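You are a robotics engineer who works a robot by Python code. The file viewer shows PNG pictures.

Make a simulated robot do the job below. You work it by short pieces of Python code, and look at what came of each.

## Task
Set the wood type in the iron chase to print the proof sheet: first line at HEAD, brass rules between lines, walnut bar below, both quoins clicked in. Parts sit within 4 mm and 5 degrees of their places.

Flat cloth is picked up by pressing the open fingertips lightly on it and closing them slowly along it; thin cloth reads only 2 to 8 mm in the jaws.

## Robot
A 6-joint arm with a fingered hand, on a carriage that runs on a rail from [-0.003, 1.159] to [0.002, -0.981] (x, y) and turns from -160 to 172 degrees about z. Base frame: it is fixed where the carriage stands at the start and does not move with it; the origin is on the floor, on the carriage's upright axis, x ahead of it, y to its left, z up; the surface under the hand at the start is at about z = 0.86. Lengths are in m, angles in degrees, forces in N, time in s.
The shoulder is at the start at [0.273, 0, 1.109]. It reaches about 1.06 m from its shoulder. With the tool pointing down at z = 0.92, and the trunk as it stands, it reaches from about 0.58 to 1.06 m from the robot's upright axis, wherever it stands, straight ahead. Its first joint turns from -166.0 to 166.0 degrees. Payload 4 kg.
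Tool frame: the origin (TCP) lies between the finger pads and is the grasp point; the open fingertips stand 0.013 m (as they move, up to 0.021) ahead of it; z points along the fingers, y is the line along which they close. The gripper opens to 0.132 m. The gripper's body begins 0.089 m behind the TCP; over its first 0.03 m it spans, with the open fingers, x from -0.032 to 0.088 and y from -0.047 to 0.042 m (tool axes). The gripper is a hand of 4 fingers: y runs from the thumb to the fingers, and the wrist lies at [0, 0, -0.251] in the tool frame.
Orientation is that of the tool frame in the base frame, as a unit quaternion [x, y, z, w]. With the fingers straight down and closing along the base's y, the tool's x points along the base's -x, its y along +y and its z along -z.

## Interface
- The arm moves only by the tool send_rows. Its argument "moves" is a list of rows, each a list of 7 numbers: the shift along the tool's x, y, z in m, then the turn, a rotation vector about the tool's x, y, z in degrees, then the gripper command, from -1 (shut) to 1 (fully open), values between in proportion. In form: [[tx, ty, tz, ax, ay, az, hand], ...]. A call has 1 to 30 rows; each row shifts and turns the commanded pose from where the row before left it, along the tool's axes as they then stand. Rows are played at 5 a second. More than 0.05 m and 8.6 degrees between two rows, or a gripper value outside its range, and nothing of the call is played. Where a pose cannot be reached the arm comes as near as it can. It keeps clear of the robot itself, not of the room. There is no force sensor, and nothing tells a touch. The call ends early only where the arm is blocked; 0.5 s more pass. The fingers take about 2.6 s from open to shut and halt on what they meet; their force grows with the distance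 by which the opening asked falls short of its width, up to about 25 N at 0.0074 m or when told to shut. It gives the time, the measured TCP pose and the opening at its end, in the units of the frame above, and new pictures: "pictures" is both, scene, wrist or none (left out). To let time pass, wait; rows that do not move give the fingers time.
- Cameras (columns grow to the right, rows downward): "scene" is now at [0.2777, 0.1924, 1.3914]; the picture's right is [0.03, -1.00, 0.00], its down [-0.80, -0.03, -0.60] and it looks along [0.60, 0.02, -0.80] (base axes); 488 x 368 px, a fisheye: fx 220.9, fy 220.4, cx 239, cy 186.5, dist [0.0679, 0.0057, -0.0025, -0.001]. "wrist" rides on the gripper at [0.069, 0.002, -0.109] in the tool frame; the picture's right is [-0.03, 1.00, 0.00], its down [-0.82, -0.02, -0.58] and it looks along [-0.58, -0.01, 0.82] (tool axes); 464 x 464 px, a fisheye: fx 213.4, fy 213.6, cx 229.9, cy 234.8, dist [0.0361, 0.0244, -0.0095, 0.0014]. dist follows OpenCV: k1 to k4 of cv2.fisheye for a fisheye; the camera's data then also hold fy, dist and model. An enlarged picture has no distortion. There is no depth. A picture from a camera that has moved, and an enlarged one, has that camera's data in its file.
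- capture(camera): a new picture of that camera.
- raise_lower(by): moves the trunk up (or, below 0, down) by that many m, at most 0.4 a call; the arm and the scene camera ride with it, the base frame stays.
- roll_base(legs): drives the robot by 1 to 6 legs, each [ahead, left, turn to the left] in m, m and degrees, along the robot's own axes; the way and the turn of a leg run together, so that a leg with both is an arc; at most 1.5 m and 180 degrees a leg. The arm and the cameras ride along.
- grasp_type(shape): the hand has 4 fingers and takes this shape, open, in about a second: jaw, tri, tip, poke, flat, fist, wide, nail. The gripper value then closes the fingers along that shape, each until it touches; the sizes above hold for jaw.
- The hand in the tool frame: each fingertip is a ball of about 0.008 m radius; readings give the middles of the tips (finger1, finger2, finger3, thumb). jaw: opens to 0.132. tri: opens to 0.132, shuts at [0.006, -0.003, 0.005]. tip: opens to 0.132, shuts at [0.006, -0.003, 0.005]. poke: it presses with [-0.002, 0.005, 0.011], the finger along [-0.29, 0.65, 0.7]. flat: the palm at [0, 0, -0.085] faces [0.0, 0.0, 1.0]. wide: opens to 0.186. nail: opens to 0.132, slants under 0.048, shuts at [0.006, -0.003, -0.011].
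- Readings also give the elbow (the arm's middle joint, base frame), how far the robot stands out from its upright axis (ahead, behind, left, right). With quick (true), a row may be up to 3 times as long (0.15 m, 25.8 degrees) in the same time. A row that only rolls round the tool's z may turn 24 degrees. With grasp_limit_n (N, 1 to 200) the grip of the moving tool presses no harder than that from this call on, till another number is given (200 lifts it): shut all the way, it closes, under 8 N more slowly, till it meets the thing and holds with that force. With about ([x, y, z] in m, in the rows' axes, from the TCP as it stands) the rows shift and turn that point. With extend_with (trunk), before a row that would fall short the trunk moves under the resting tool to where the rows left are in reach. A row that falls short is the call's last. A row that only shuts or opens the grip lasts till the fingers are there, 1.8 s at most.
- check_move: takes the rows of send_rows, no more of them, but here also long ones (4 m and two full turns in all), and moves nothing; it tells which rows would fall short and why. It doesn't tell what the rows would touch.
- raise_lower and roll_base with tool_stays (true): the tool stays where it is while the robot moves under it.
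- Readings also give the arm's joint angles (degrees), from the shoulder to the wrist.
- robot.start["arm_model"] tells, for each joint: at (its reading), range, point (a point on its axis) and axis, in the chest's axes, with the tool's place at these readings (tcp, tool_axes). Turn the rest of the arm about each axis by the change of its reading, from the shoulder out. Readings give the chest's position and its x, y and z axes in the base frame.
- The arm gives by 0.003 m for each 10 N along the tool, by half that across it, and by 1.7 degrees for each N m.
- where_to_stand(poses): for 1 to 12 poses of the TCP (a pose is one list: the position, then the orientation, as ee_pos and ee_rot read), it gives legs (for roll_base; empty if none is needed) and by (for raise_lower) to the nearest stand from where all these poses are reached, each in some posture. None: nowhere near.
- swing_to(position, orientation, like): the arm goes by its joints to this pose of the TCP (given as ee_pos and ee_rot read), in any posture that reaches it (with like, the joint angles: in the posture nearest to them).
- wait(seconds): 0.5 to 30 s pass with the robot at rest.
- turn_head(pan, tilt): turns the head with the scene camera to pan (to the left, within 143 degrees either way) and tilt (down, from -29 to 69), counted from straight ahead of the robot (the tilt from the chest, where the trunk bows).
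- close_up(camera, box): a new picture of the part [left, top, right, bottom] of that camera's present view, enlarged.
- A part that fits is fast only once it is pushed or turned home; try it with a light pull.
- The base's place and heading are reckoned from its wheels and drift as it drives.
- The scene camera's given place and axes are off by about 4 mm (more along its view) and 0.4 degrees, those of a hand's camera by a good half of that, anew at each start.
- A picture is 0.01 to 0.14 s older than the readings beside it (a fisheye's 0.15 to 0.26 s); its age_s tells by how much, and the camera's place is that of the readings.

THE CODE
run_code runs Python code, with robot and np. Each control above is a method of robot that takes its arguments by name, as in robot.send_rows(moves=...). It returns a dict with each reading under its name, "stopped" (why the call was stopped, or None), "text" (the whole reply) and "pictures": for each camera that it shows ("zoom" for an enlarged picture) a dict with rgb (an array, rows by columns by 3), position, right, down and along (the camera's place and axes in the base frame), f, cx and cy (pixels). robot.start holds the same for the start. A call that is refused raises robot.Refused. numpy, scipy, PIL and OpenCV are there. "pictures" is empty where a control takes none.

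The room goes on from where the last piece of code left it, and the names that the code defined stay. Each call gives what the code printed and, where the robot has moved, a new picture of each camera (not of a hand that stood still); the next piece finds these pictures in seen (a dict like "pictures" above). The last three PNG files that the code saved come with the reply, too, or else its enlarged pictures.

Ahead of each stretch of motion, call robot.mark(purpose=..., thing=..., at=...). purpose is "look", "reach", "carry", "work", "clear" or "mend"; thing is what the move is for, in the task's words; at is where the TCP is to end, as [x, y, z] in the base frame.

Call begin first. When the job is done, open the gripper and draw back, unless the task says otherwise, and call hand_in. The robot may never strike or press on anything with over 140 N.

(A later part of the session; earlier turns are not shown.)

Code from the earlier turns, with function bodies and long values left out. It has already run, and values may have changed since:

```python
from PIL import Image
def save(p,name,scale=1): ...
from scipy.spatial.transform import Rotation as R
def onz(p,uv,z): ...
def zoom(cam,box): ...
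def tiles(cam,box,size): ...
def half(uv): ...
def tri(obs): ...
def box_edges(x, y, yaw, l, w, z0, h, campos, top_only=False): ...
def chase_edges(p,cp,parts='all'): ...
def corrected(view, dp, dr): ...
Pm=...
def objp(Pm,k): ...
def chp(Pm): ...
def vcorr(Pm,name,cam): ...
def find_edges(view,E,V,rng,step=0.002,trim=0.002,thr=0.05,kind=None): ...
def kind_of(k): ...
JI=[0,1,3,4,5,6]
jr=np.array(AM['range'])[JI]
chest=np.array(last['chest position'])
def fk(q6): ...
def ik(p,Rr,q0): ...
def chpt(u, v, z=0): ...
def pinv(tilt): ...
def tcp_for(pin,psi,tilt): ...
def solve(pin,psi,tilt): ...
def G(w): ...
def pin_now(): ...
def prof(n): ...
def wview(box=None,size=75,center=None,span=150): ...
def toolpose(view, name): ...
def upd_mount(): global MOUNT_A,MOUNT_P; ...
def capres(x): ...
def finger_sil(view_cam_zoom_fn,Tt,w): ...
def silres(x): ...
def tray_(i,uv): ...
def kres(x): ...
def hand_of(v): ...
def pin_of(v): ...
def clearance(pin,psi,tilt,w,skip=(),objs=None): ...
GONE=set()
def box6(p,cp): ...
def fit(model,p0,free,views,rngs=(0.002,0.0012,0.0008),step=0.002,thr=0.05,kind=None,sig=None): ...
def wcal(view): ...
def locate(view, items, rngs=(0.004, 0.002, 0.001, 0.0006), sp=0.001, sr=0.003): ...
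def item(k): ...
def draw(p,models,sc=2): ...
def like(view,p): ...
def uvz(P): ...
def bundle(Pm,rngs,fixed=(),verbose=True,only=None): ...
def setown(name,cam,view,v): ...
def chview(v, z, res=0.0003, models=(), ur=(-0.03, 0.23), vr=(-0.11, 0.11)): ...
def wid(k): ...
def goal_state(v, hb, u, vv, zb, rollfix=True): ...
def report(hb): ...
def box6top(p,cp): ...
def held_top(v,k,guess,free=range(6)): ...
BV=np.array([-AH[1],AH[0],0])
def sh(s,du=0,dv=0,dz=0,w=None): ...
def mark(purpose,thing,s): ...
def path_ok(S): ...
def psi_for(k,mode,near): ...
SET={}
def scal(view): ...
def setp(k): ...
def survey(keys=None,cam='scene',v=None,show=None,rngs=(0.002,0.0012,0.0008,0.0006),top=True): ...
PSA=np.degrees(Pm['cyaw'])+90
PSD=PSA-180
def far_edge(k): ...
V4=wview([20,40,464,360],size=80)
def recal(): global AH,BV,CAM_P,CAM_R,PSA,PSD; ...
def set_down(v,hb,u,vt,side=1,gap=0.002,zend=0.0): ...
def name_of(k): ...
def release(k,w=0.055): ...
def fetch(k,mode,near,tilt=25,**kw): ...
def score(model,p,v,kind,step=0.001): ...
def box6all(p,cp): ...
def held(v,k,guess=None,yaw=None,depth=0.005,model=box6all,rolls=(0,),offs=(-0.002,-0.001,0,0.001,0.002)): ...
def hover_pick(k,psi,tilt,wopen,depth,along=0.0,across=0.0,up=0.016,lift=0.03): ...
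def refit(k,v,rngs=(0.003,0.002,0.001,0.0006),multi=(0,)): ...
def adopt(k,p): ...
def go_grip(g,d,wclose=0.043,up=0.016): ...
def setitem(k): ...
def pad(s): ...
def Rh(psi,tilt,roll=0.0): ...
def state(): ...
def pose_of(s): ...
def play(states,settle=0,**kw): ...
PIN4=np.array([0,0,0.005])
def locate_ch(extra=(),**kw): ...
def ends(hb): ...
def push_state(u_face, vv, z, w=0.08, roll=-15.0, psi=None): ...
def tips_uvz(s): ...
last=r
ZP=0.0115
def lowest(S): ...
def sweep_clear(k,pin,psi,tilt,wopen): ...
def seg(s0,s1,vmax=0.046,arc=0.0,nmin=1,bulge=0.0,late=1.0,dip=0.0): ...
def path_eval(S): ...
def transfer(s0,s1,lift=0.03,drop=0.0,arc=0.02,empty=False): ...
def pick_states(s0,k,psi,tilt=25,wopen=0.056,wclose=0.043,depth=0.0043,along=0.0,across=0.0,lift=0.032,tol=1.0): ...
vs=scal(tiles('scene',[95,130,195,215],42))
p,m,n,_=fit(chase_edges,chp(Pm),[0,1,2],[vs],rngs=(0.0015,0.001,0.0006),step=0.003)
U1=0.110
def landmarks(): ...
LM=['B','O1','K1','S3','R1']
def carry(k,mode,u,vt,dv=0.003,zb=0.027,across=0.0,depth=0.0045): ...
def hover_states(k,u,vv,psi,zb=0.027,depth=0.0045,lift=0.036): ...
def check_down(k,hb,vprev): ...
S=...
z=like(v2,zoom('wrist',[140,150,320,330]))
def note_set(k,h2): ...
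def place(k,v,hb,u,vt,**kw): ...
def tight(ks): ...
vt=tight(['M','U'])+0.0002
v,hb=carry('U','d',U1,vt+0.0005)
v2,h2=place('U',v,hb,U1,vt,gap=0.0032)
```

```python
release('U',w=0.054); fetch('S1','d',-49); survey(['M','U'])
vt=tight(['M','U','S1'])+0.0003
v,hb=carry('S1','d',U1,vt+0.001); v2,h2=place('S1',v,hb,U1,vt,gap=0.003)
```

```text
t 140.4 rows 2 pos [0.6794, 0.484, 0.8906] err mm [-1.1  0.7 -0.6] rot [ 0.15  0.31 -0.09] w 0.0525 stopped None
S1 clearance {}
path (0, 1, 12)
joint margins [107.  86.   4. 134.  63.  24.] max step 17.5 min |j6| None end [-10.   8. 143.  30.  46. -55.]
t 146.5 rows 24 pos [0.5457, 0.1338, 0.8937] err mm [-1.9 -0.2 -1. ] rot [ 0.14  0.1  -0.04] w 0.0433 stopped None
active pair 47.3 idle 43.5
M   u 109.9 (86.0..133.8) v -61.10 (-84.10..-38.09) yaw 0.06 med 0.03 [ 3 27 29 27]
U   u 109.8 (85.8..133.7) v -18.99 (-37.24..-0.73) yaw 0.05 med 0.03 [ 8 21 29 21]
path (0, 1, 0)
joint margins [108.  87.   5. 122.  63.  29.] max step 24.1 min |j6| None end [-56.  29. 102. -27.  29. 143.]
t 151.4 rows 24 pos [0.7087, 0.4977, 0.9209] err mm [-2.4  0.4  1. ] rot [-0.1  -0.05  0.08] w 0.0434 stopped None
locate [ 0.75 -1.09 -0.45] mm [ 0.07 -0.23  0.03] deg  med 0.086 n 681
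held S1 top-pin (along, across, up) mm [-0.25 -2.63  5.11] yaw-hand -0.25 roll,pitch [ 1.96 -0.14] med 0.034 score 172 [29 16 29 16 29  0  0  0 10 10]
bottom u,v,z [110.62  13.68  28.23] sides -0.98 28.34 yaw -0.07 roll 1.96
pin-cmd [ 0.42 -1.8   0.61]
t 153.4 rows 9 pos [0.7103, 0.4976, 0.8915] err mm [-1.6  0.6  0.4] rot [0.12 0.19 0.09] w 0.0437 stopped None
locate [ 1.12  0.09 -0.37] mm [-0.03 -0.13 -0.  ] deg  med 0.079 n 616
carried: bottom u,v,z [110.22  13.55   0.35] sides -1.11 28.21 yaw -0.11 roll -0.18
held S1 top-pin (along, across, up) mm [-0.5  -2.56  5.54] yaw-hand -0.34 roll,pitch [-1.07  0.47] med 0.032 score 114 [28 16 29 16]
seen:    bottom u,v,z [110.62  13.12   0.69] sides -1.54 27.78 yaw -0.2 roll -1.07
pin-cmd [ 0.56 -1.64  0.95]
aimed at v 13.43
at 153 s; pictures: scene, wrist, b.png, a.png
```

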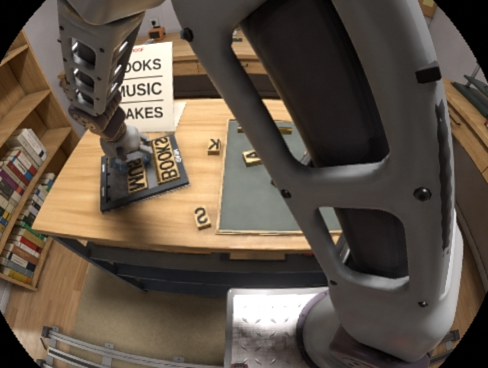

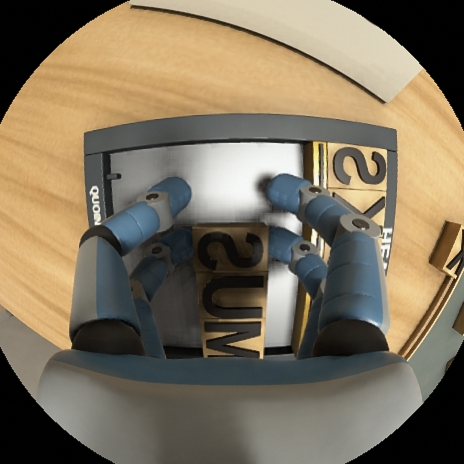

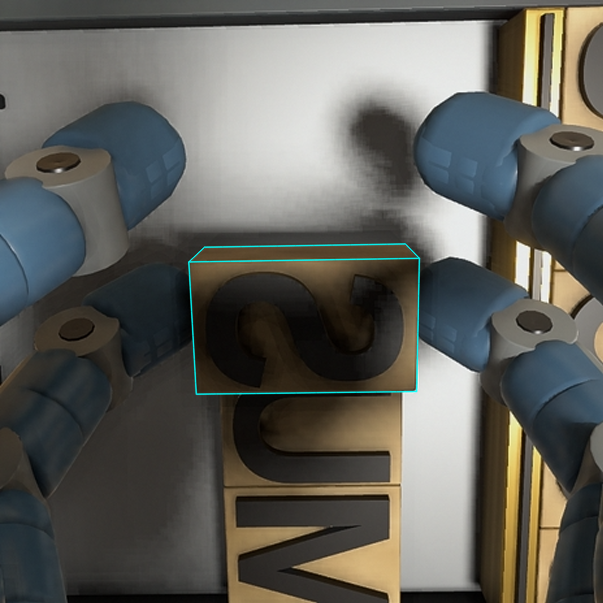

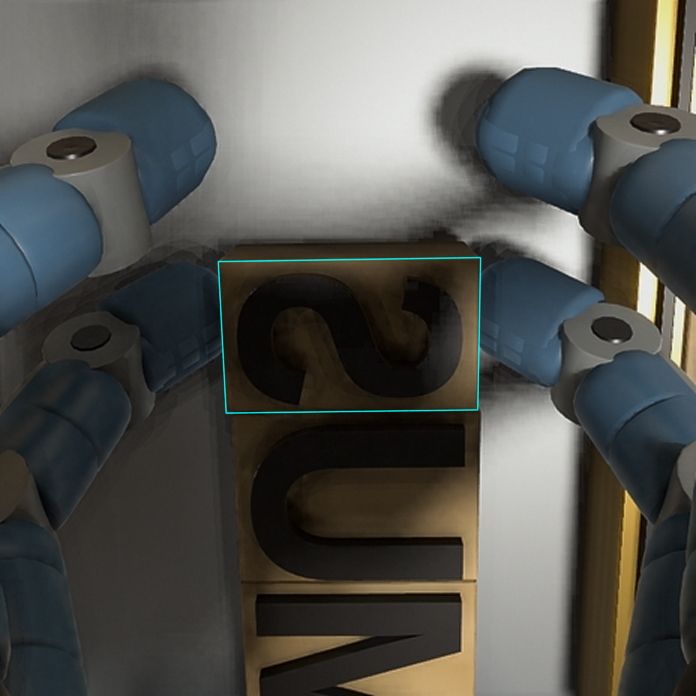

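```python
BIAS=np.array([0.0014,-0.0003,0,0,0,0,0])
def pick_states(s0,k,psi,tilt=25,wopen=0.056,wclose=0.043,depth=0.0043,along=0.0,across=0.0,lift=0.032,tol=1.0):
    x,y,a,l,wd,z0,h=objp(Pm,k); g=np.array([x+along*np.cos(a)-across*np.sin(a),y+along*np.sin(a)+across*np.cos(a),z0+h-depth,psi,tilt,wopen,0])
    cl=sweep_clear(k,g[:3],psi,tilt,wopen); print(k,'clearance',cl); assert min([9]+list(cl.values()))>tol
    g=g+BIAS; S=transfer(s0,g,lift=lift,drop=0.032,empty=True); c=g.copy(); c[5]=wclose; m=g.copy(); m[5]=0.049
    assert lowest(S[2:-3])>Pm['ztray']+0.023+0.018
    return S+[g,m,c,c],g
release('S1',w=0.054); fetch('I','d',-41)
vt=tight(['M','U','S1','I'])+0.0003
v,hb=carry('I','d',U1,vt+0.001); v2,h2=place('I',v,hb,U1,vt,gap=0.003)
```

```text
t 154.6 rows 2 pos [0.7103, 0.4976, 0.8916] err mm [-1.6  0.6  0.5] rot [0.12 0.19 0.09] w 0.0523 stopped None
I clearance {}
path (0, 1, 12)
joint margins [109.  86.  18. 139.  57.  31.] max step 16.8 min |j6| None end [ -6.  17. 129.  22.  54. -60.]
t 160.5 rows 25 pos [0.6291, 0.1104, 0.8942] err mm [-0.4  0.1 -0.5] rot [ 0.09 -0.02  0.17] w 0.0433 stopped None
active pair 45.3 idle 42.0
path (0, 1, 0)
joint margins [110.  86.  19. 125.  56.  32.] max step 23.0 min |j6| None end [-54.  32.  98. -25.  30. 140.]
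t 165.6 rows 25 pos [0.7322, 0.5085, 0.9202] err mm [-1.4  1.2  0.3] rot [-0.08 -0.05 -0.03] w 0.0433 stopped None
locate [ 0.49 -0.67  0.47] mm [ 0.09 -0.15 -0.02] deg  med 0.07 n 437
held I top-pin (along, across, up) mm [-0.73 -0.65  4.62] yaw-hand -0.29 roll,pitch [ 0.59 -0.22] med 0.036 score 150 [29 10 29 10 29  0  0  0 10 10]
bottom u,v,z [112.05  40.13  27.34] sides 30.15 50.11 yaw -0.31 roll 0.59
pin-cmd [ 1.4  -1.49  0.22]
t 167.5 rows 9 pos [0.7307, 0.505, 0.8923] err mm [-1.8  0.4 -0.3] rot [-0.06 -0.07  0.14] w 0.0433 stopped None
locate [ 1.47 -0.7   0.31] mm [-0.26  0.   -0.02] deg  med 0.098 n 351
carried: bottom u,v,z [108.88  38.48   0.58] sides 28.5 48.46 yaw 0.18 roll 0.21
held I top-pin (along, across, up) mm [-0.35 -0.51  5.36] yaw-hand 0.0 roll,pitch [ 0.49 -0.66] med 0.061 score 86 [29 10 29 10]
seen:    bottom u,v,z [108.41  38.69   1.32] sides 28.71 48.66 yaw 0.47 roll 0.49
pin-cmd [ 0.34 -0.98  0.8 ]
aimed at v 38.07
at 168 s; pictures: scene, wrist, b.png, a.png
```

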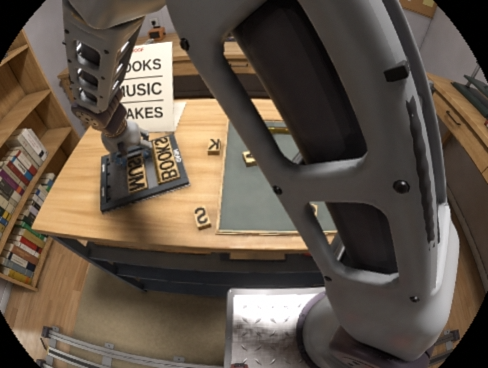

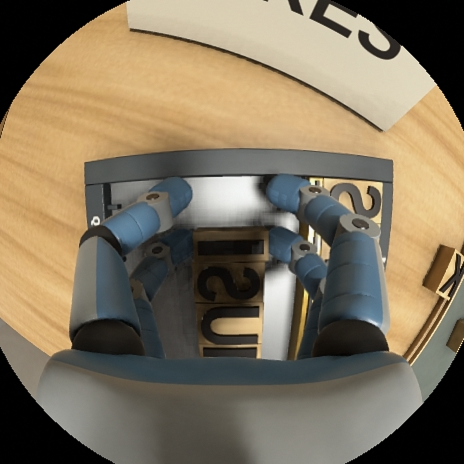

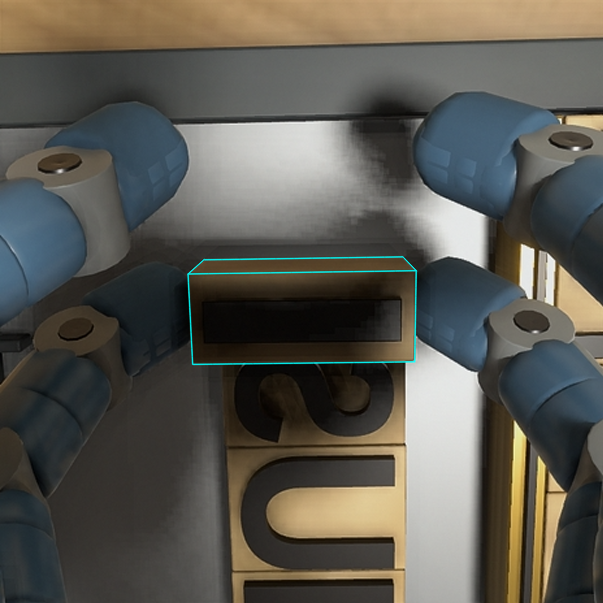

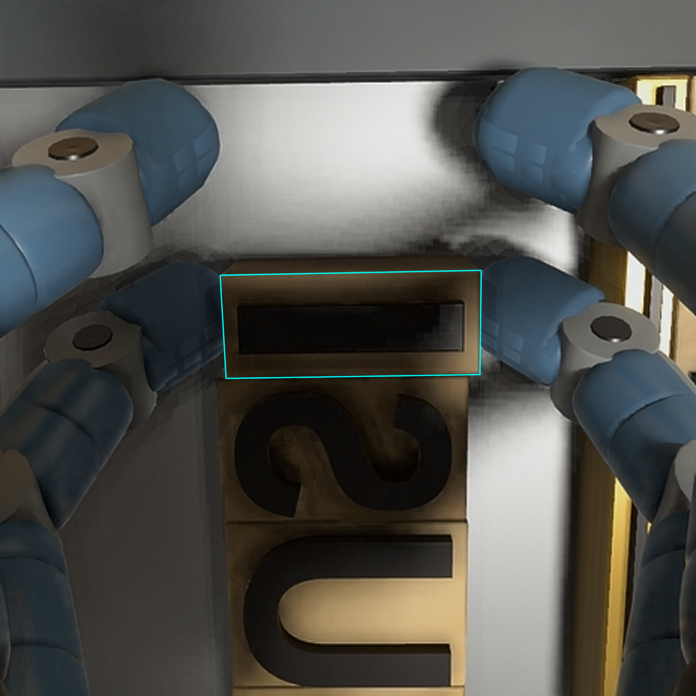

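```python
s=sh(state(),dz=-0.0007,dv=-0.0003); play([s])
release('I',w=0.054); fetch('C2','d',-15); survey(['M','U','S1','I'],show='c.png')
vt=tight(['M','U','S1','I','C2'])+0.001
v,hb=carry('C2','d',U1,vt,dv=0.003)
play([goal_state(v,hb,U1,vt+dv,z,rollfix=abs(hb[4])>0.017) for dv,z in((0.0012,0.023),(0.0012,0.018),(0.0006,0.015),(0,0.014))],settle=4)
v2,h2=check_down('C2',hb,v); print('aim',vt*1000)
z=like(v2,zoom('wrist',[170,180,290,300])); Image.fromarray(draw(z,[(box6all,h2),item('CH')[:2]],1.8)).save('a.png')
```

```text
t 168.2 rows 1 pos [0.7314, 0.5045, 0.8925] err mm [-0.8 -0.   0.6] rot [-0.06 -0.07  0.14] w 0.0433 stopped None
t 169.5 rows 2 pos [0.7312, 0.5047, 0.8927] err mm [-1.   0.2  0.8] rot [-0.06 -0.07  0.14] w 0.0534 stopped None
C2 clearance {}
path (0, 1, 12)
joint margins [110.  85.   9. 137.  55.  30.] max step 17.3 min |j6| None end [ -4.  12. 138.  10.  54. -78.]
t 175.8 rows 28 pos [0.5488, 0.055, 0.8964] err mm [-1.8  0.3  1.7] rot [ 0.15 -0.09  0.  ] w 0.0443 stopped None
active pair 46.1 idle 44.1
M   u 109.9 (86.0..133.8) v -61.13 (-84.13..-38.12) yaw 0.15 med 0.03 [ 3 27 29 27]
U   u 109.8 (85.9..133.7) v -18.95 (-37.20..-0.69) yaw 0.12 med 0.04 [18 21 29 21]
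S1  u 110.2 (86.2..134.1) v 14.13 (-0.53..28.79) yaw 0.42 med 0.05 [24 16 27 16]
I   u 108.1 (84.2..132.1) v 38.19 (28.21..48.16) yaw 0.20 med 0.05 [29 10 27 10]
path (0, 1, 0)
joint margins [111.  84.  10. 125.  54.  35.] max step 21.6 min |j6| None end [-53.  34.  93. -23.  32. 137.]
t 181.6 rows 28 pos [0.7567, 0.5185, 0.919] err mm [-1.2  0.5 -0.9] rot [0.05 0.07 0.37] w 0.0438 stopped None
locate [-0.17 -0.12  0.75] mm [ 0.03 -0.13  0.04] deg  med 0.091 n 344
held C2 top-pin (along, across, up) mm [-0.26 -0.18  3.45] yaw-hand 0.25 roll,pitch [0.4  0.45] med 0.047 score 157 [29 19 28 19 29  0  0  0 10 10]
bottom u,v,z [110.4   67.62  26.34] sides 50.68 84.56 yaw 0.62 roll 0.4
pin-cmd [-0.02 -1.02  0.39]
t 183.7 rows 8 pos [0.7563, 0.5171, 0.9074] err mm [-0.1  0.4 -0.2] rot [ 0.03  0.14 -0.11] w 0.0437 stopped None
locate [0.33 0.46 0.34] mm [-0.21 -0.11  0.13] deg  med 0.096 n 291
carried: bottom u,v,z [110.24  65.4   14.08] sides 48.46 82.34 yaw -0.4 roll 0.3
held C2 top-pin (along, across, up) mm [-0.07 -0.23  3.74] yaw-hand 0.56 roll,pitch [0.49 0.23] med 0.024 score 120 [27 19 29 19]
seen:    bottom u,v,z [110.01  65.41  14.37] sides 48.47 82.35 yaw -0.1 roll 0.49
pin-cmd [ 0.27 -1.27  0.47]
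aim 65.68600177179857
at 184 s; pictures: scene, wrist, c.png, b.png, a.png
```

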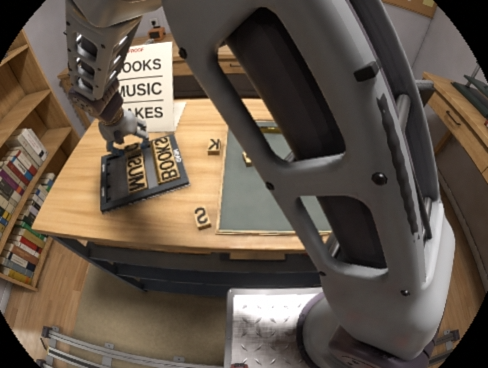

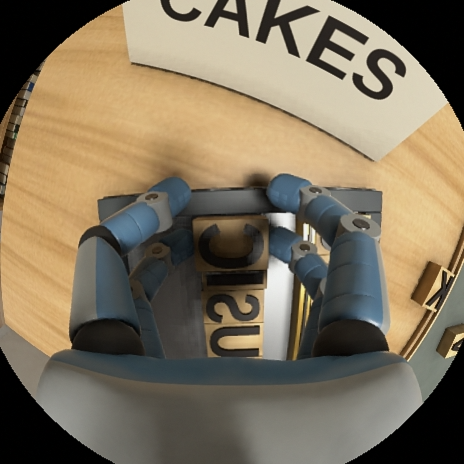

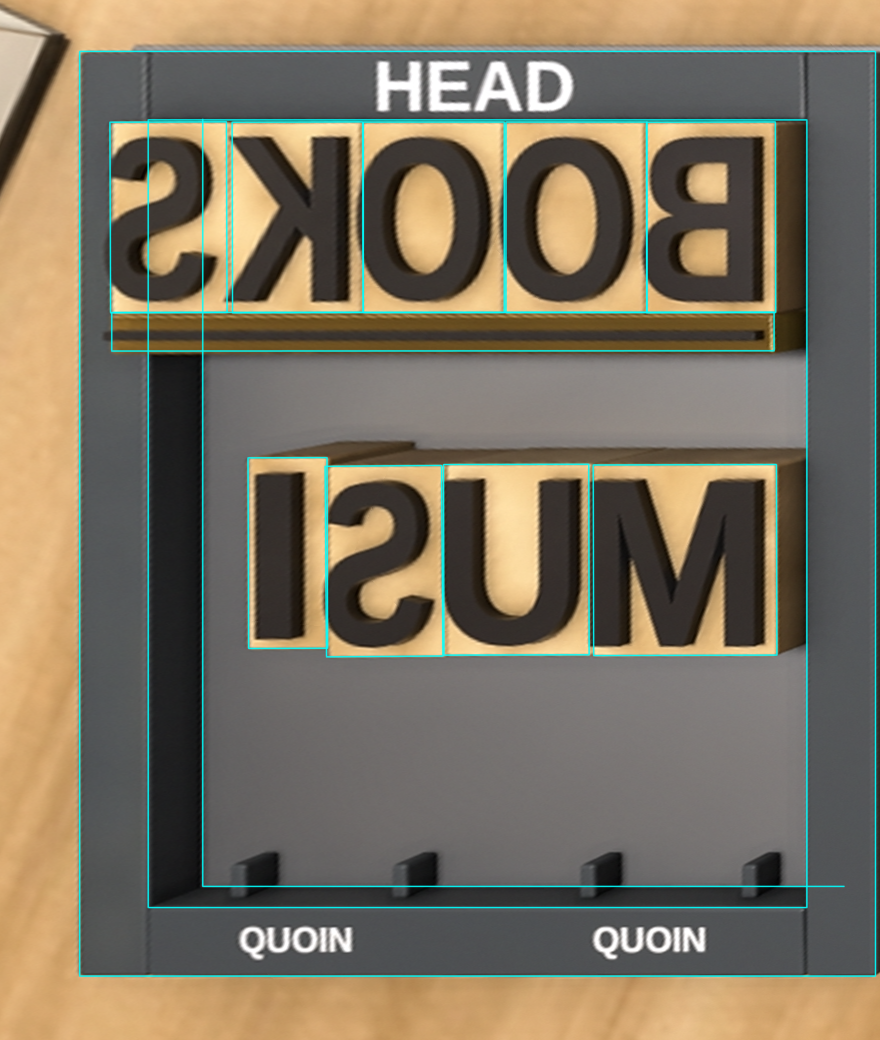

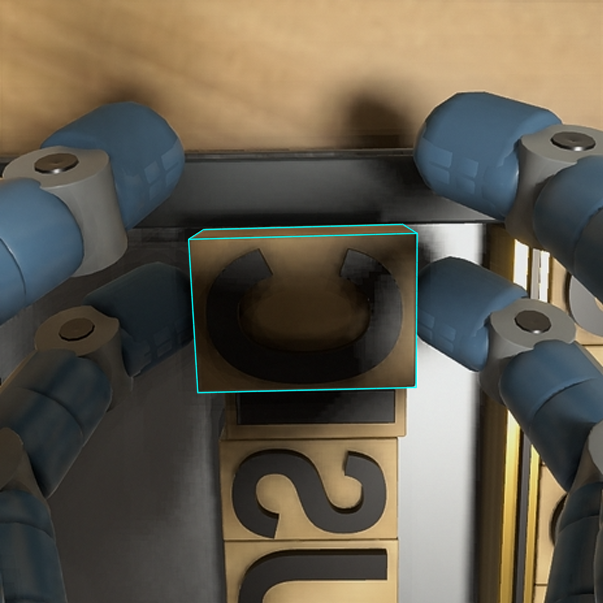

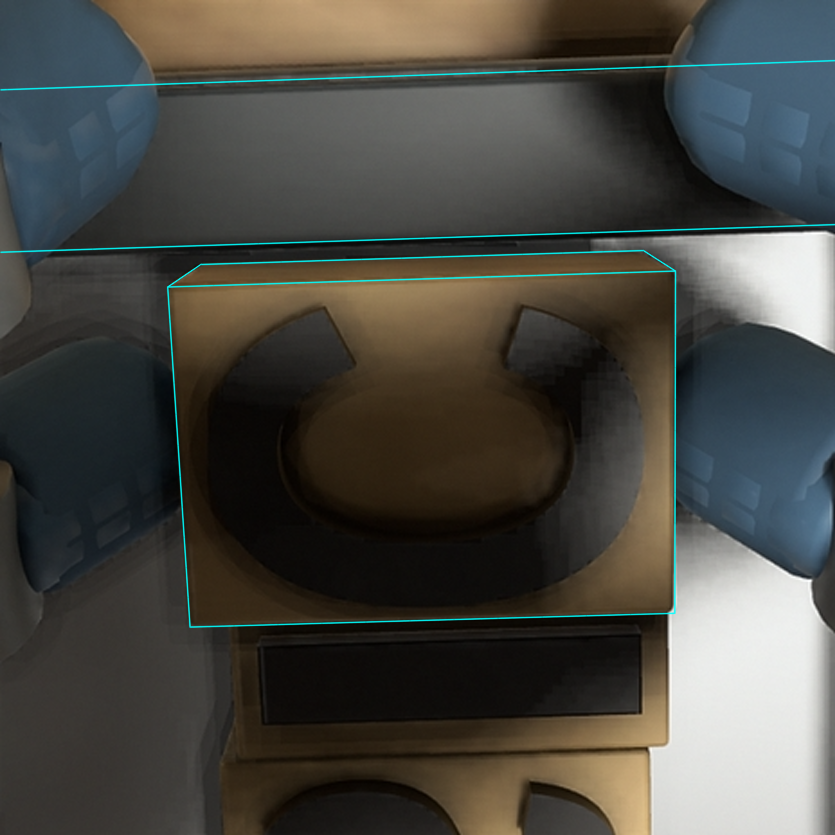

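```python
s=sh(state(),dv=0.0004)
play([sh(s,dz=-z) for z in(0.002,0.007,0.0115,0.0138,0.0146)],settle=3); v3,h3=check_down('C2',h2,v2); note_set('C2',h3)
assert abs(uvz(h3)[2]-Pm['H'])<0.0018
release('C2',w=0.054)
PIN=PIN4.copy()
x,y,a,l,wd,z0,h=objp(Pm,'R2'); g=np.array([x,y,z0+h-0.006,np.degrees(a)-180,0,0.020,0])+BIAS
s0=state(); S=transfer(s0,sh(g,dz=0.034),lift=0.034,arc=0.012,empty=True)+[sh(g,dz=0.027),sh(g,dz=0.023)]
for q_ in S[:5]: q_[5]=s0[5]
print('lowest',lowest(S[2:-2])-Pm['ztray']-0.023); assert path_ok(S)
mark('reach','brass rule',g); r=play(S,settle=4); print(r['fingertips'])
V=wview([0,10,464,350],size=80); v=locate(V,[item(k) for k in('A','C1','BAR','R2','Q1','K2')]); d=pin_of(v)-pin_now(); print('pin-cmd',(d*1000).round(2))
p=refit('R2',v); survey(show='a.png')
```

```text
t 185.6 rows 8 pos [0.7551, 0.5174, 0.8935] err mm [-1.6  0.5  0.5] rot [-0.1   0.23 -0.13] w 0.0444 stopped None
locate [ 1.13 -0.07  1.16] mm [-0.11 -0.08 -0.05] deg  med 0.081 n 270
carried: bottom u,v,z [1.1084e+02 6.5870e+01 1.0000e-02] sides 48.93 82.81 yaw -0.09 roll 0.44
held C2 top-pin (along, across, up) mm [-0.4  -0.21  3.97] yaw-hand 0.09 roll,pitch [0.3  0.02] med 0.03 score 120 [28 19 29 19]
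seen:    bottom u,v,z [111.1   65.85   0.25] sides 48.91 82.79 yaw -0.56 roll 0.3
pin-cmd [ 1.09 -1.2   0.72]
t 186.9 rows 2 pos [0.7551, 0.5173, 0.8932] err mm [-1.6  0.4  0.2] rot [-0.1   0.23 -0.13] w 0.0533 stopped None
path (0, 1, 12)
lowest 0.024649427799840716
joint margins [111.  82.  47. 139.  58.  33.] max step 14.6 min |j6| None end [-14.  29. 100.   0.  50.  14.]
t 191.3 rows 21 pos [0.8446, 0.1315, 0.9081] err mm [-1.5  0.3 -0.6] rot [ 0.16  0.32 -0.07] w 0.0207 stopped None
[[0.0179, 0.0179, 0.0054], [-0.0173, 0.0182, 0.0049], [-0.0184, -0.0181, 0.0048], [0.0177, -0.019, 0.0043]]
locate [ 0.51  1.65 -0.26] mm [0.12 0.01 0.05] deg  med 0.092 n 479
pin-cmd [-0.5   0.83 -0.14]
R2 moved [0.02 0.11] 0.03 med 0.09 n 164 score 168
B   u 24.3 (0.4..48.2) v -67.58 (-83.79..-51.37) yaw 0.10 med 0.04 [20 18 29 18]
O1  u 24.3 (0.3..48.2) v -33.93 (-51.65..-16.21) yaw -0.02 med 0.06 [15 20 25 20]
O2  u 24.3 (0.3..48.2) v 1.46 (-16.26..19.19) yaw 0.08 med 0.06 [14 20 21 20]
K1  u 24.3 (0.3..48.2) v 35.78 (19.36..52.20) yaw 0.13 med 0.07 [24 19 19 19]
S3  u 24.3 (0.3..48.2) v 68.08 (53.42..82.74) yaw 0.19 med 0.06 [15 16 23 16]
R1  u 52.9 (47.9..57.8) v -0.33 (-83.25..82.58) yaw 0.03 med 0.05 [ 56   3 107   3]
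M   u 109.9 (86.0..133.8) v -61.13 (-84.13..-38.12) yaw 0.14 med 0.03 [ 3 27 29 27]
U   u 109.8 (85.9..133.7) v -18.96 (-37.21..-0.71) yaw 0.09 med 0.03 [14 21 29 21]
S1  u 110.2 (86.2..134.1) v 14.15 (-0.51..28.81) yaw 0.37 med 0.05 [26 16 27 16]
I   u 108.1 (84.2..132.0) v 37.94 (27.96..47.91) yaw 0.08 med 0.03 [29 10 23 10]
C2  u 110.5 (86.6..134.5) v 66.03 (49.09..82.97) yaw -0.23 med 0.04 [23 19 29 19]
at 191 s; pictures: scene, wrist, a.png
```

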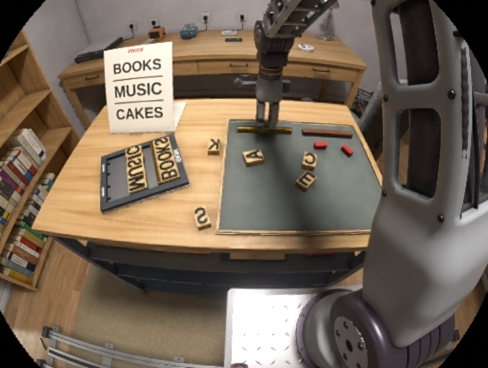

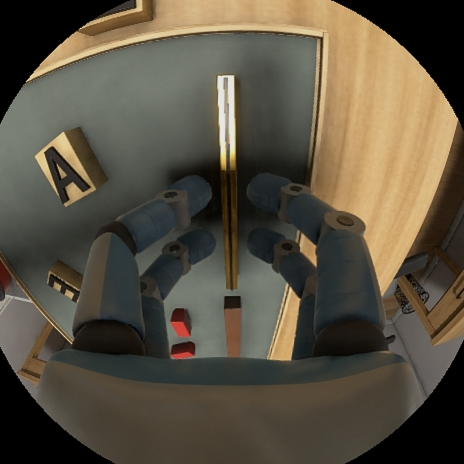

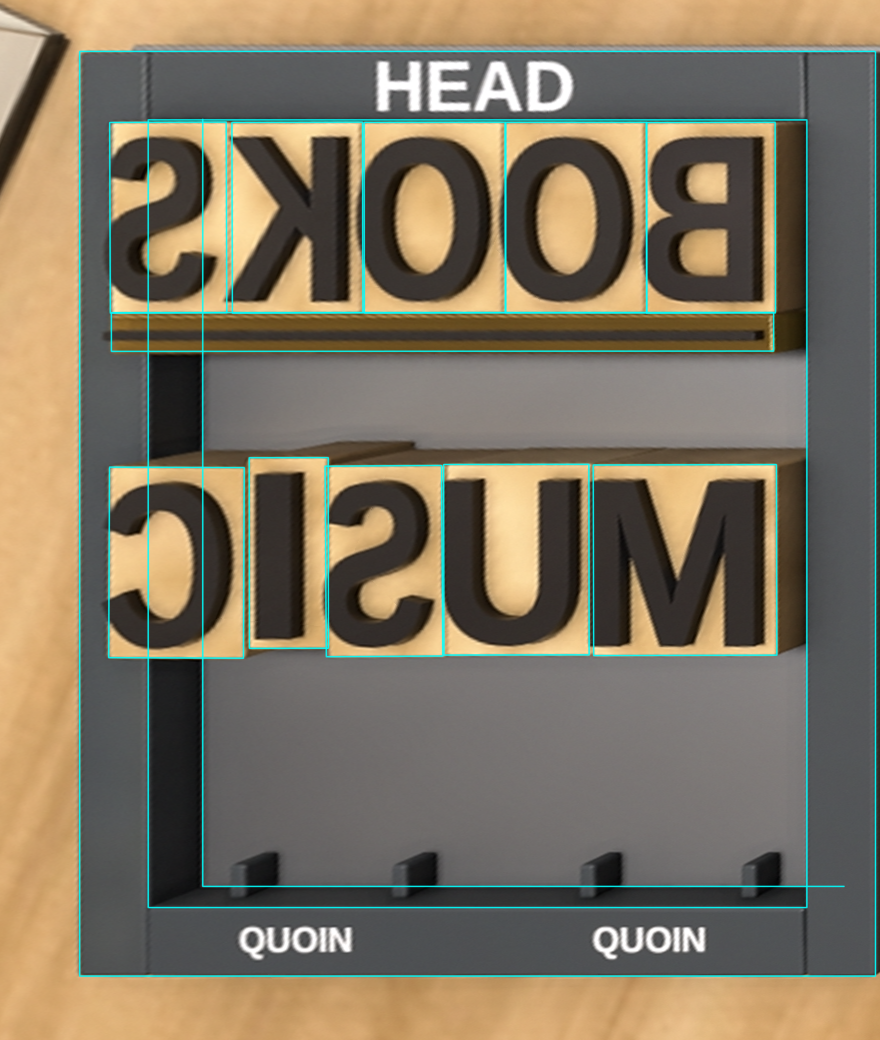

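```python
v4=corrected(V4,*vcorr(Pm,'W4','w')); vs=scal(tiles('scene',[95,150,140,215],40))
def pegm(p,cp):
    vc,w,l,h=p; c=chpt(Pm['cL']-l/2,vc); E,Vv=box_edges(c[0],c[1],Pm['cyaw'],l,w,Pm['czb'],h,cp); return E,Vv
ims=[]
for z in(0.006,0.008):
    ims.append(np.clip(255*(chview(v4,z,0.00015,ur=(0.182,0.208),vr=(-0.09,0.09))/255.)**0.55,0,255).astype(np.uint8))
    ims.append(np.clip(255*(chview(vs,z,0.00015,ur=(0.182,0.208),vr=(-0.09,0.09))/255.)**0.55,0,255).astype(np.uint8))
ims.append(np.clip(255*(chview(v4,0,0.00015,ur=(0.182,0.208),vr=(-0.09,0.09))/255.)**0.55,0,255).astype(np.uint8))
Image.fromarray(np.vstack(ims)).save('a.png'); print(ims[0].shape)
```

```text
(174, 1200, 3)
at 191 s; pictures: a.png
```

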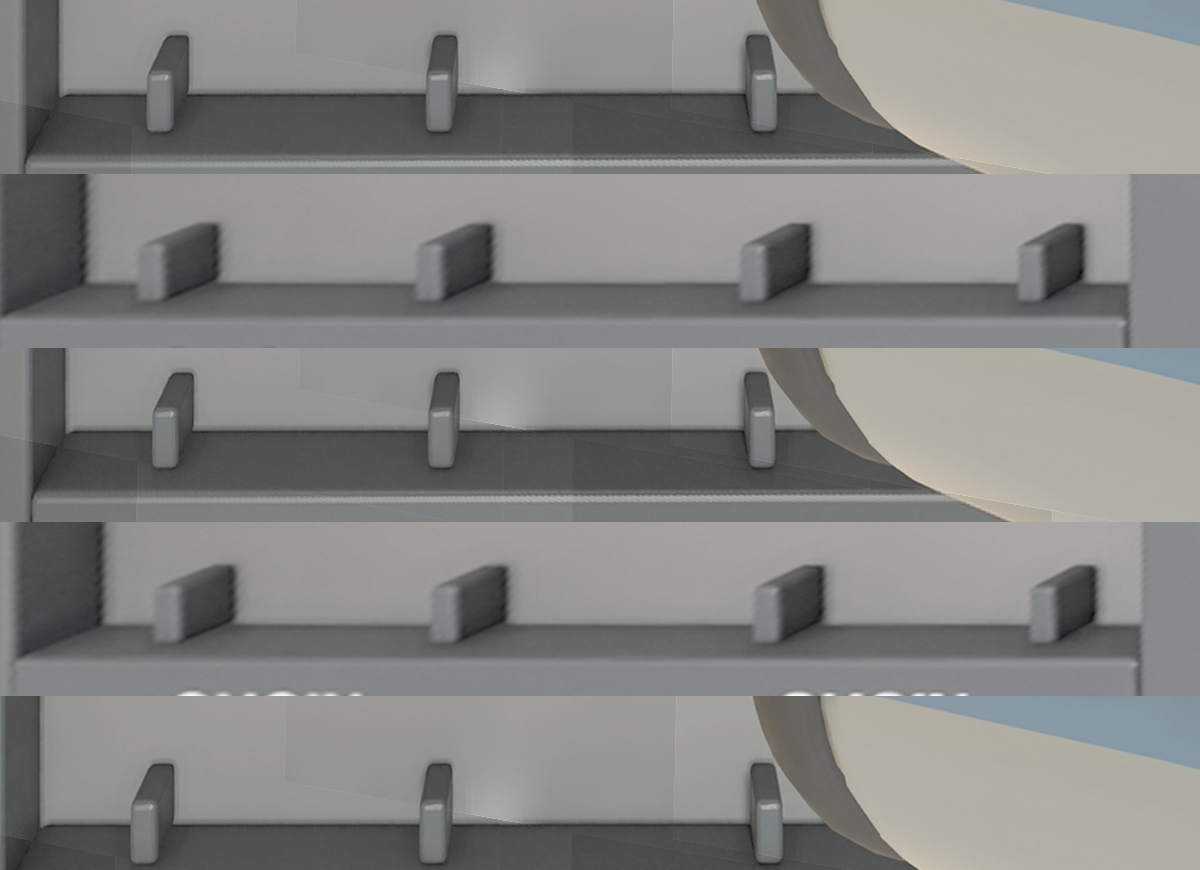

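```python
adopt('R2',p); x,y,a,l,wd,z0,h=objp(Pm,'R2'); g=np.array([x,y,z0+h-0.0055,np.degrees(a)-180,0,0.020,0]); g[:3]-=d
c=g.copy(); c[5]=0.002; m=g.copy(); m[5]=0.011
r=play([sh(g,dz=0.014),sh(g,dz=0.004),g,g,m,c,c]); print(r['fingertips'],r['grip_width']); assert 0.003<r['grip_width']<0.011
UR=0.1674; gR=np.array([*chpt(UR,0,0.0142),PSD,0,0.002,0]); mark('carry','brass rule',gR)
S=transfer(state(),sh(gR,dz=0.040),lift=0.038,arc=0.012)+[sh(gR,dz=z) for z in(0.029,0.021,0.017,0.016)]; assert path_ok(S)
r=play(S,settle=4); GONE.add('R2'); print(r['fingertips'])
v=locate_ch(['M','U','S1','I','C2','K1','S3']); print('pin',(uvz(pin_of(v))*1000).round(2),'pin-cmd',((uvz(pin_of(v))-uvz(pin_now()))*1000).round(2))
za=like(v,zoom('wrist',[185,25,275,115])); zb=like(v,zoom('wrist',[185,255,275,345]))
Image.fromarray(np.hstack([draw(z,[item('CH')[:2]],1.5) for z in(za,zb)])).save('a.png')
zs=scal([zoom('scene',[95,140,165,210])])[0]; save(zs,'b.png',2)
```

```text
t 194.6 rows 7 pos [0.8456, 0.1305, 0.8871] err mm [ 0.4 -0.3  0.7] rot [-0.    0.32 -0.09] w 0.0108 stopped None
[[0.0181, 0.0106, 0.0036], [-0.0179, 0.01, 0.0039], [-0.0177, -0.009, 0.0043], [0.018, -0.0108, 0.0026]] 0.0108
path (0, 1, 0)
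joint margins [107.  78.  46. 164.  54.  49.] max step 10.9 min |j6| None end [-57.  40.  82.   0.  58. 123.]
t 199.1 rows 22 pos [0.6574, 0.5376, 0.9018] err mm [-1.5  0.7  1.1] rot [0.   0.   0.34] w 0.0108 stopped None
[[0.018, 0.0085, 0.003], [-0.0179, 0.01, 0.0039], [-0.0177, -0.009, 0.0043], [0.018, -0.0108, 0.0026]]
locate [ 1.71 -0.09 -0.17] mm [ 0.06 -0.1   0.13] deg  med 0.083 n 789
pin [1.681e+02 1.300e-01 3.227e+01] pin-cmd [0.7  0.13 2.07]
at 199 s; pictures: scene, wrist, a.png, b.png
```

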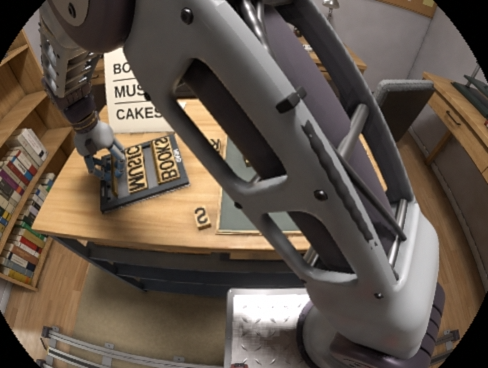

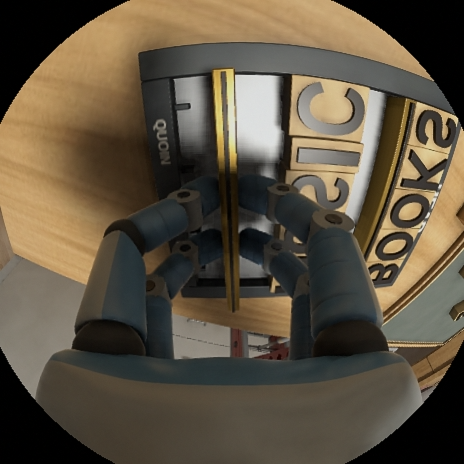

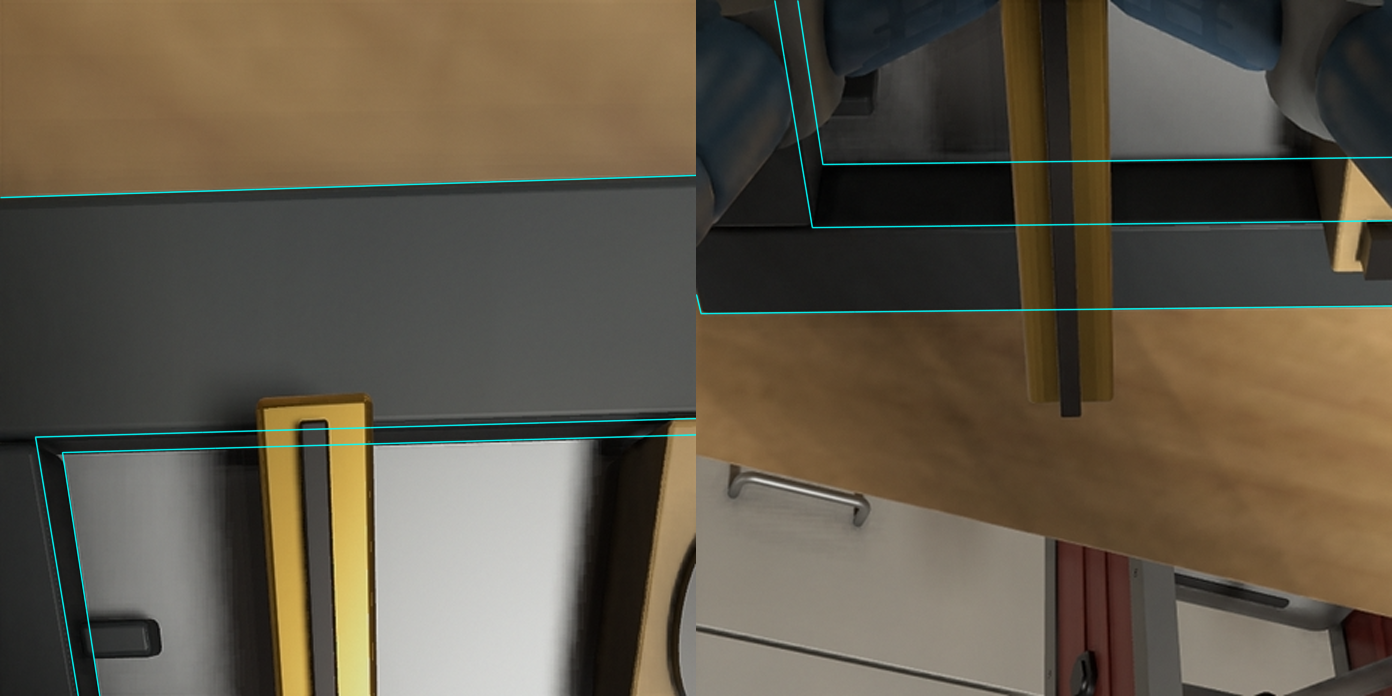

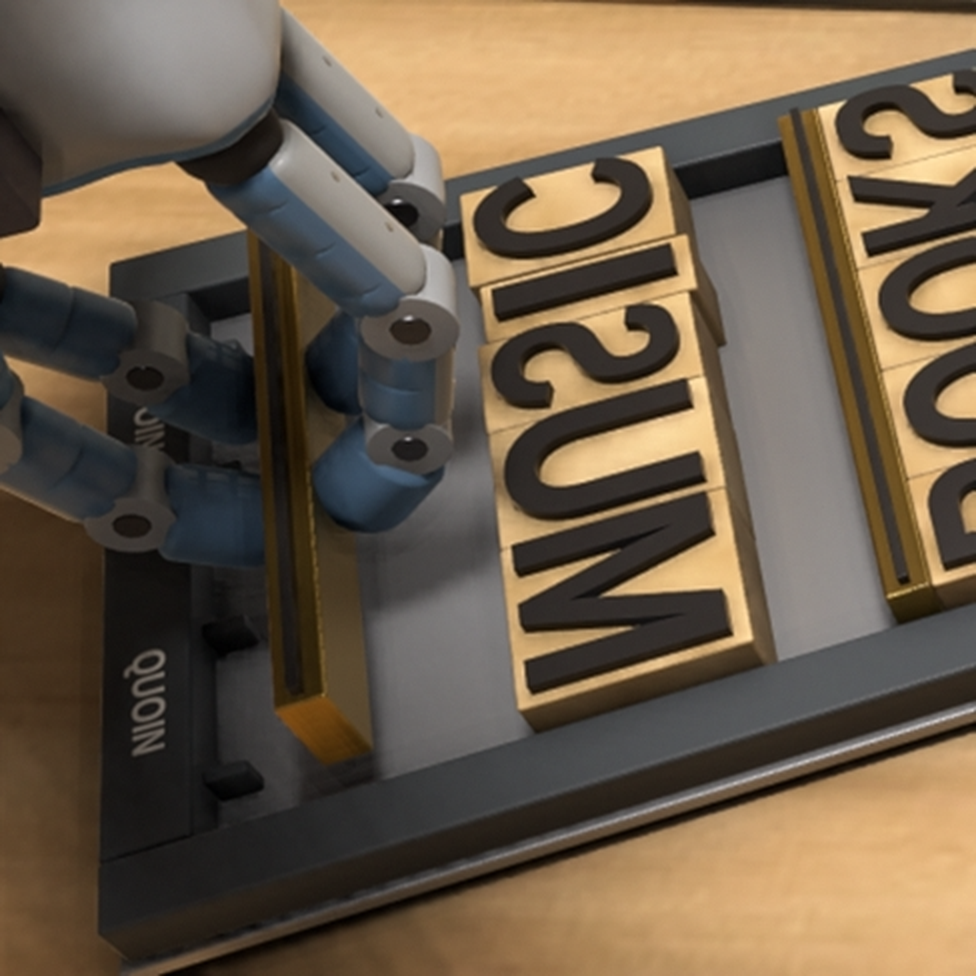

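```python
f15=lambda uv:(np.array(uv,float)+0.5)/1.5-0.5
for zt in(0.037,0.038,0.039):
    A=uvz(onz(za,f15((314,395)),Pm['czb']+zt-0.0005)[0]); B=uvz(onz(zb,f15((1071-696,401)),Pm['czb']+zt)[0]); print(zt,(A*1000).round(2),(B*1000).round(2),'len',round((A[1]-B[1])*1000,2))
X,err=tri([(zs,half((302,702))),(zb,f15((1071-696,401)))]); print('near end top',uvz(X)*1000,err)
```

```text
0.037 [169.76  82.97  36.5 ] [167.06 -85.26  37.  ] len 168.23
0.038 [169.73  82.82  37.5 ] [167.06 -83.81  38.  ] len 166.63
0.039 [169.7   82.67  38.5 ] [167.06 -82.36  39.  ] len 165.04
near end top [166.88954511 -82.44837419  38.90582364] [np.float64(0.00016720524046109184), np.float64(0.00016878474807951842)]
at 199 s; pictures: none, as the robot has not moved
```

```python
s=sh(state(),du=-0.0008); s[3]-=0.9
r=play([sh(s,dz=-z) for z in(0.003,0.008,0.014,0.0172,0.0184)],settle=1)
s=sh(state(),w=0.016); mark('clear','brass rule',sh(s,dz=0.022)); play([s,s])
UF=0.1726; WP=0.092; RP=-13.0
S=[sh(s,dz=0.008),sh(s,dz=0.021)]
for f in np.linspace(0,1,8)[1:]:
    S.append(push_state(UF+0.003,0,0.042-0.010*f,w=0.016+(WP-0.016)*f,roll=RP*f))
ps=lambda u,z=ZP:push_state(u,0,z,w=WP,roll=RP)
S+=[ps(UF+0.003,z) for z in(0.028,0.023,0.017,0.013,ZP)]
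assert path_ok(S); mark('work','brass rule and second line',ps(0.116)); r=play(S,settle=2); print(r['fingertips'])
save(zoom('scene',[95,140,165,210]),'b.png',2)
```

```text
t 200.4 rows 6 pos [0.6578, 0.5369, 0.8838] err mm [-1.4  0.7  1.5] rot [-0.11 -0.02  0.18] w 0.0108 stopped None
t 201.4 rows 2 pos [0.6578, 0.537, 0.8838] err mm [-1.4  0.8  1.5] rot [0.   0.   0.18] w 0.0166 stopped None
joint margins [106.  76.  64. 152.  47.  42.] max step 2.2 min |j6| None end [-58.  42.  80. -12.  66. 130.]
t 205.1 rows 16 pos [0.6718, 0.5062, 0.9017] err mm [-1.4  1.5  7.7] rot [1.61 0.55 0.36] w 0.0956 stopped None
[[0.0184, 0.0541, 0.0057], [-0.0185, 0.0536, 0.0054], [-0.0179, -0.0652, 0.004], [0.0175, -0.0542, 0.0046]]
at 205 s; pictures: scene, wrist, b.png
```

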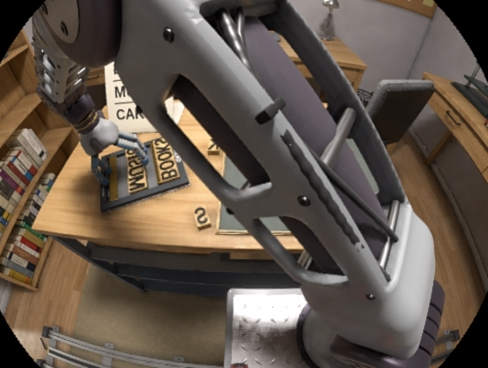

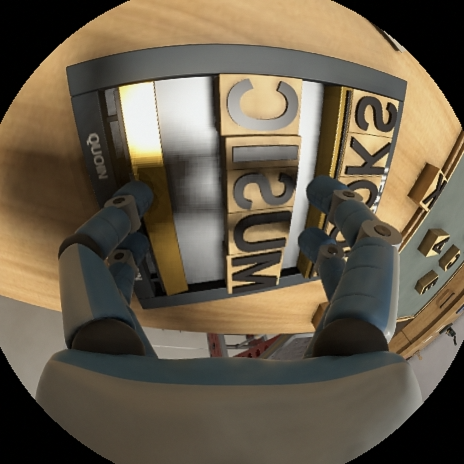

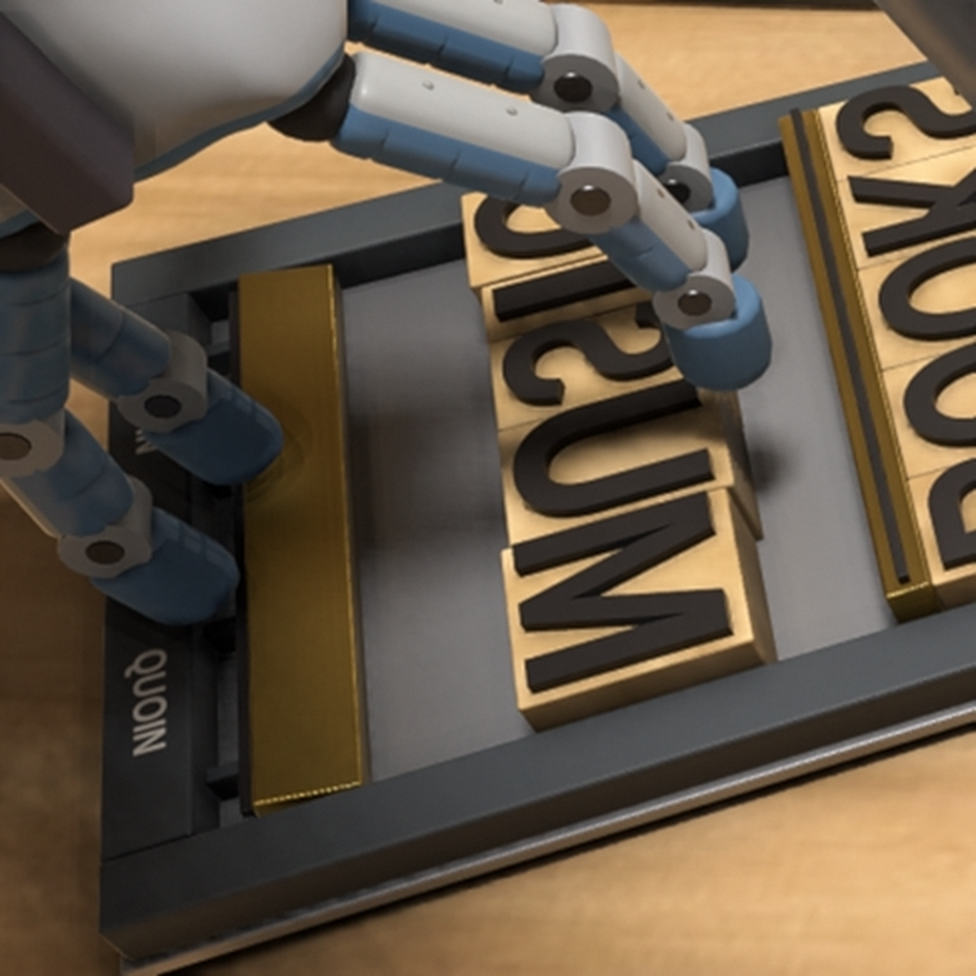

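```python
s=state(); mark('mend','brass rule',sh(s,dz=0.016)); r=play([sh(s,dz=0.006),sh(s,dz=0.012),sh(s,dz=0.016)],settle=5); print(r['fingertips'])
v=locate_ch(['M','I','C2','K1','S3']); Tt=hand_of(v); print([ (uvz(Tt[0]+Tt[1].apply(t))*1000).round(1) for t in r['fingertips']])
vs=scal(tiles('scene',[95,130,195,215],42))
p,m,n,_=fit(chase_edges,chp(Pm),[0,1,2],[vs],rngs=(0.0015,0.001,0.0006),step=0.003); print('chase moved',((p[:2]-chp(Pm)[:2])*1000).round(2),np.degrees(p[2]-Pm['cyaw']).round(2),m,n)
br=lambda im,g=0.65:np.clip(255*(im/255.)**g,0,255).astype(np.uint8)
Image.fromarray(np.vstack([br(chview(v,0.010,0.00015,ur=(0.12,0.215),vr=(-0.1,0.1))),br(chview(vs,0.010,0.00015,ur=(0.15,0.215),vr=(-0.1,0.1)))])).save('a.png')
Image.fromarray(br(draw(zoom('scene',[95,170,135,210]),[],2))).save('b.png')
Image.fromarray(br(draw(zoom('wrist',[85,65,175,155]),[],2))).save('c.png')
```

```text
t 207.4 rows 8 pos [0.6714, 0.504, 0.9097] err mm [-1.8 -0.7 -0.3] rot [-0.04  0.03 -0.09] w 0.0897 stopped None
[[0.0184, 0.0541, 0.0057], [-0.0185, 0.0536, 0.0054], [-0.0191, -0.0539, 0.0048], [0.0193, -0.0534, 0.0041]]
locate [ 1.62 -0.37  1.61] mm [ 0.04 -0.03  0.07] deg  med 0.086 n 851
[array([78.2, 18.2, 52. ]), array([ 78.7, -18.7,  52.1]), array([183.6, -19.3,  28.5]), array([183.3,  19.1,  29.3])]
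chase moved [ 0.14 -0.05] -0.01 0.09319417752060147 413
at 207 s; pictures: scene, wrist, a.png, b.png, c.png
```

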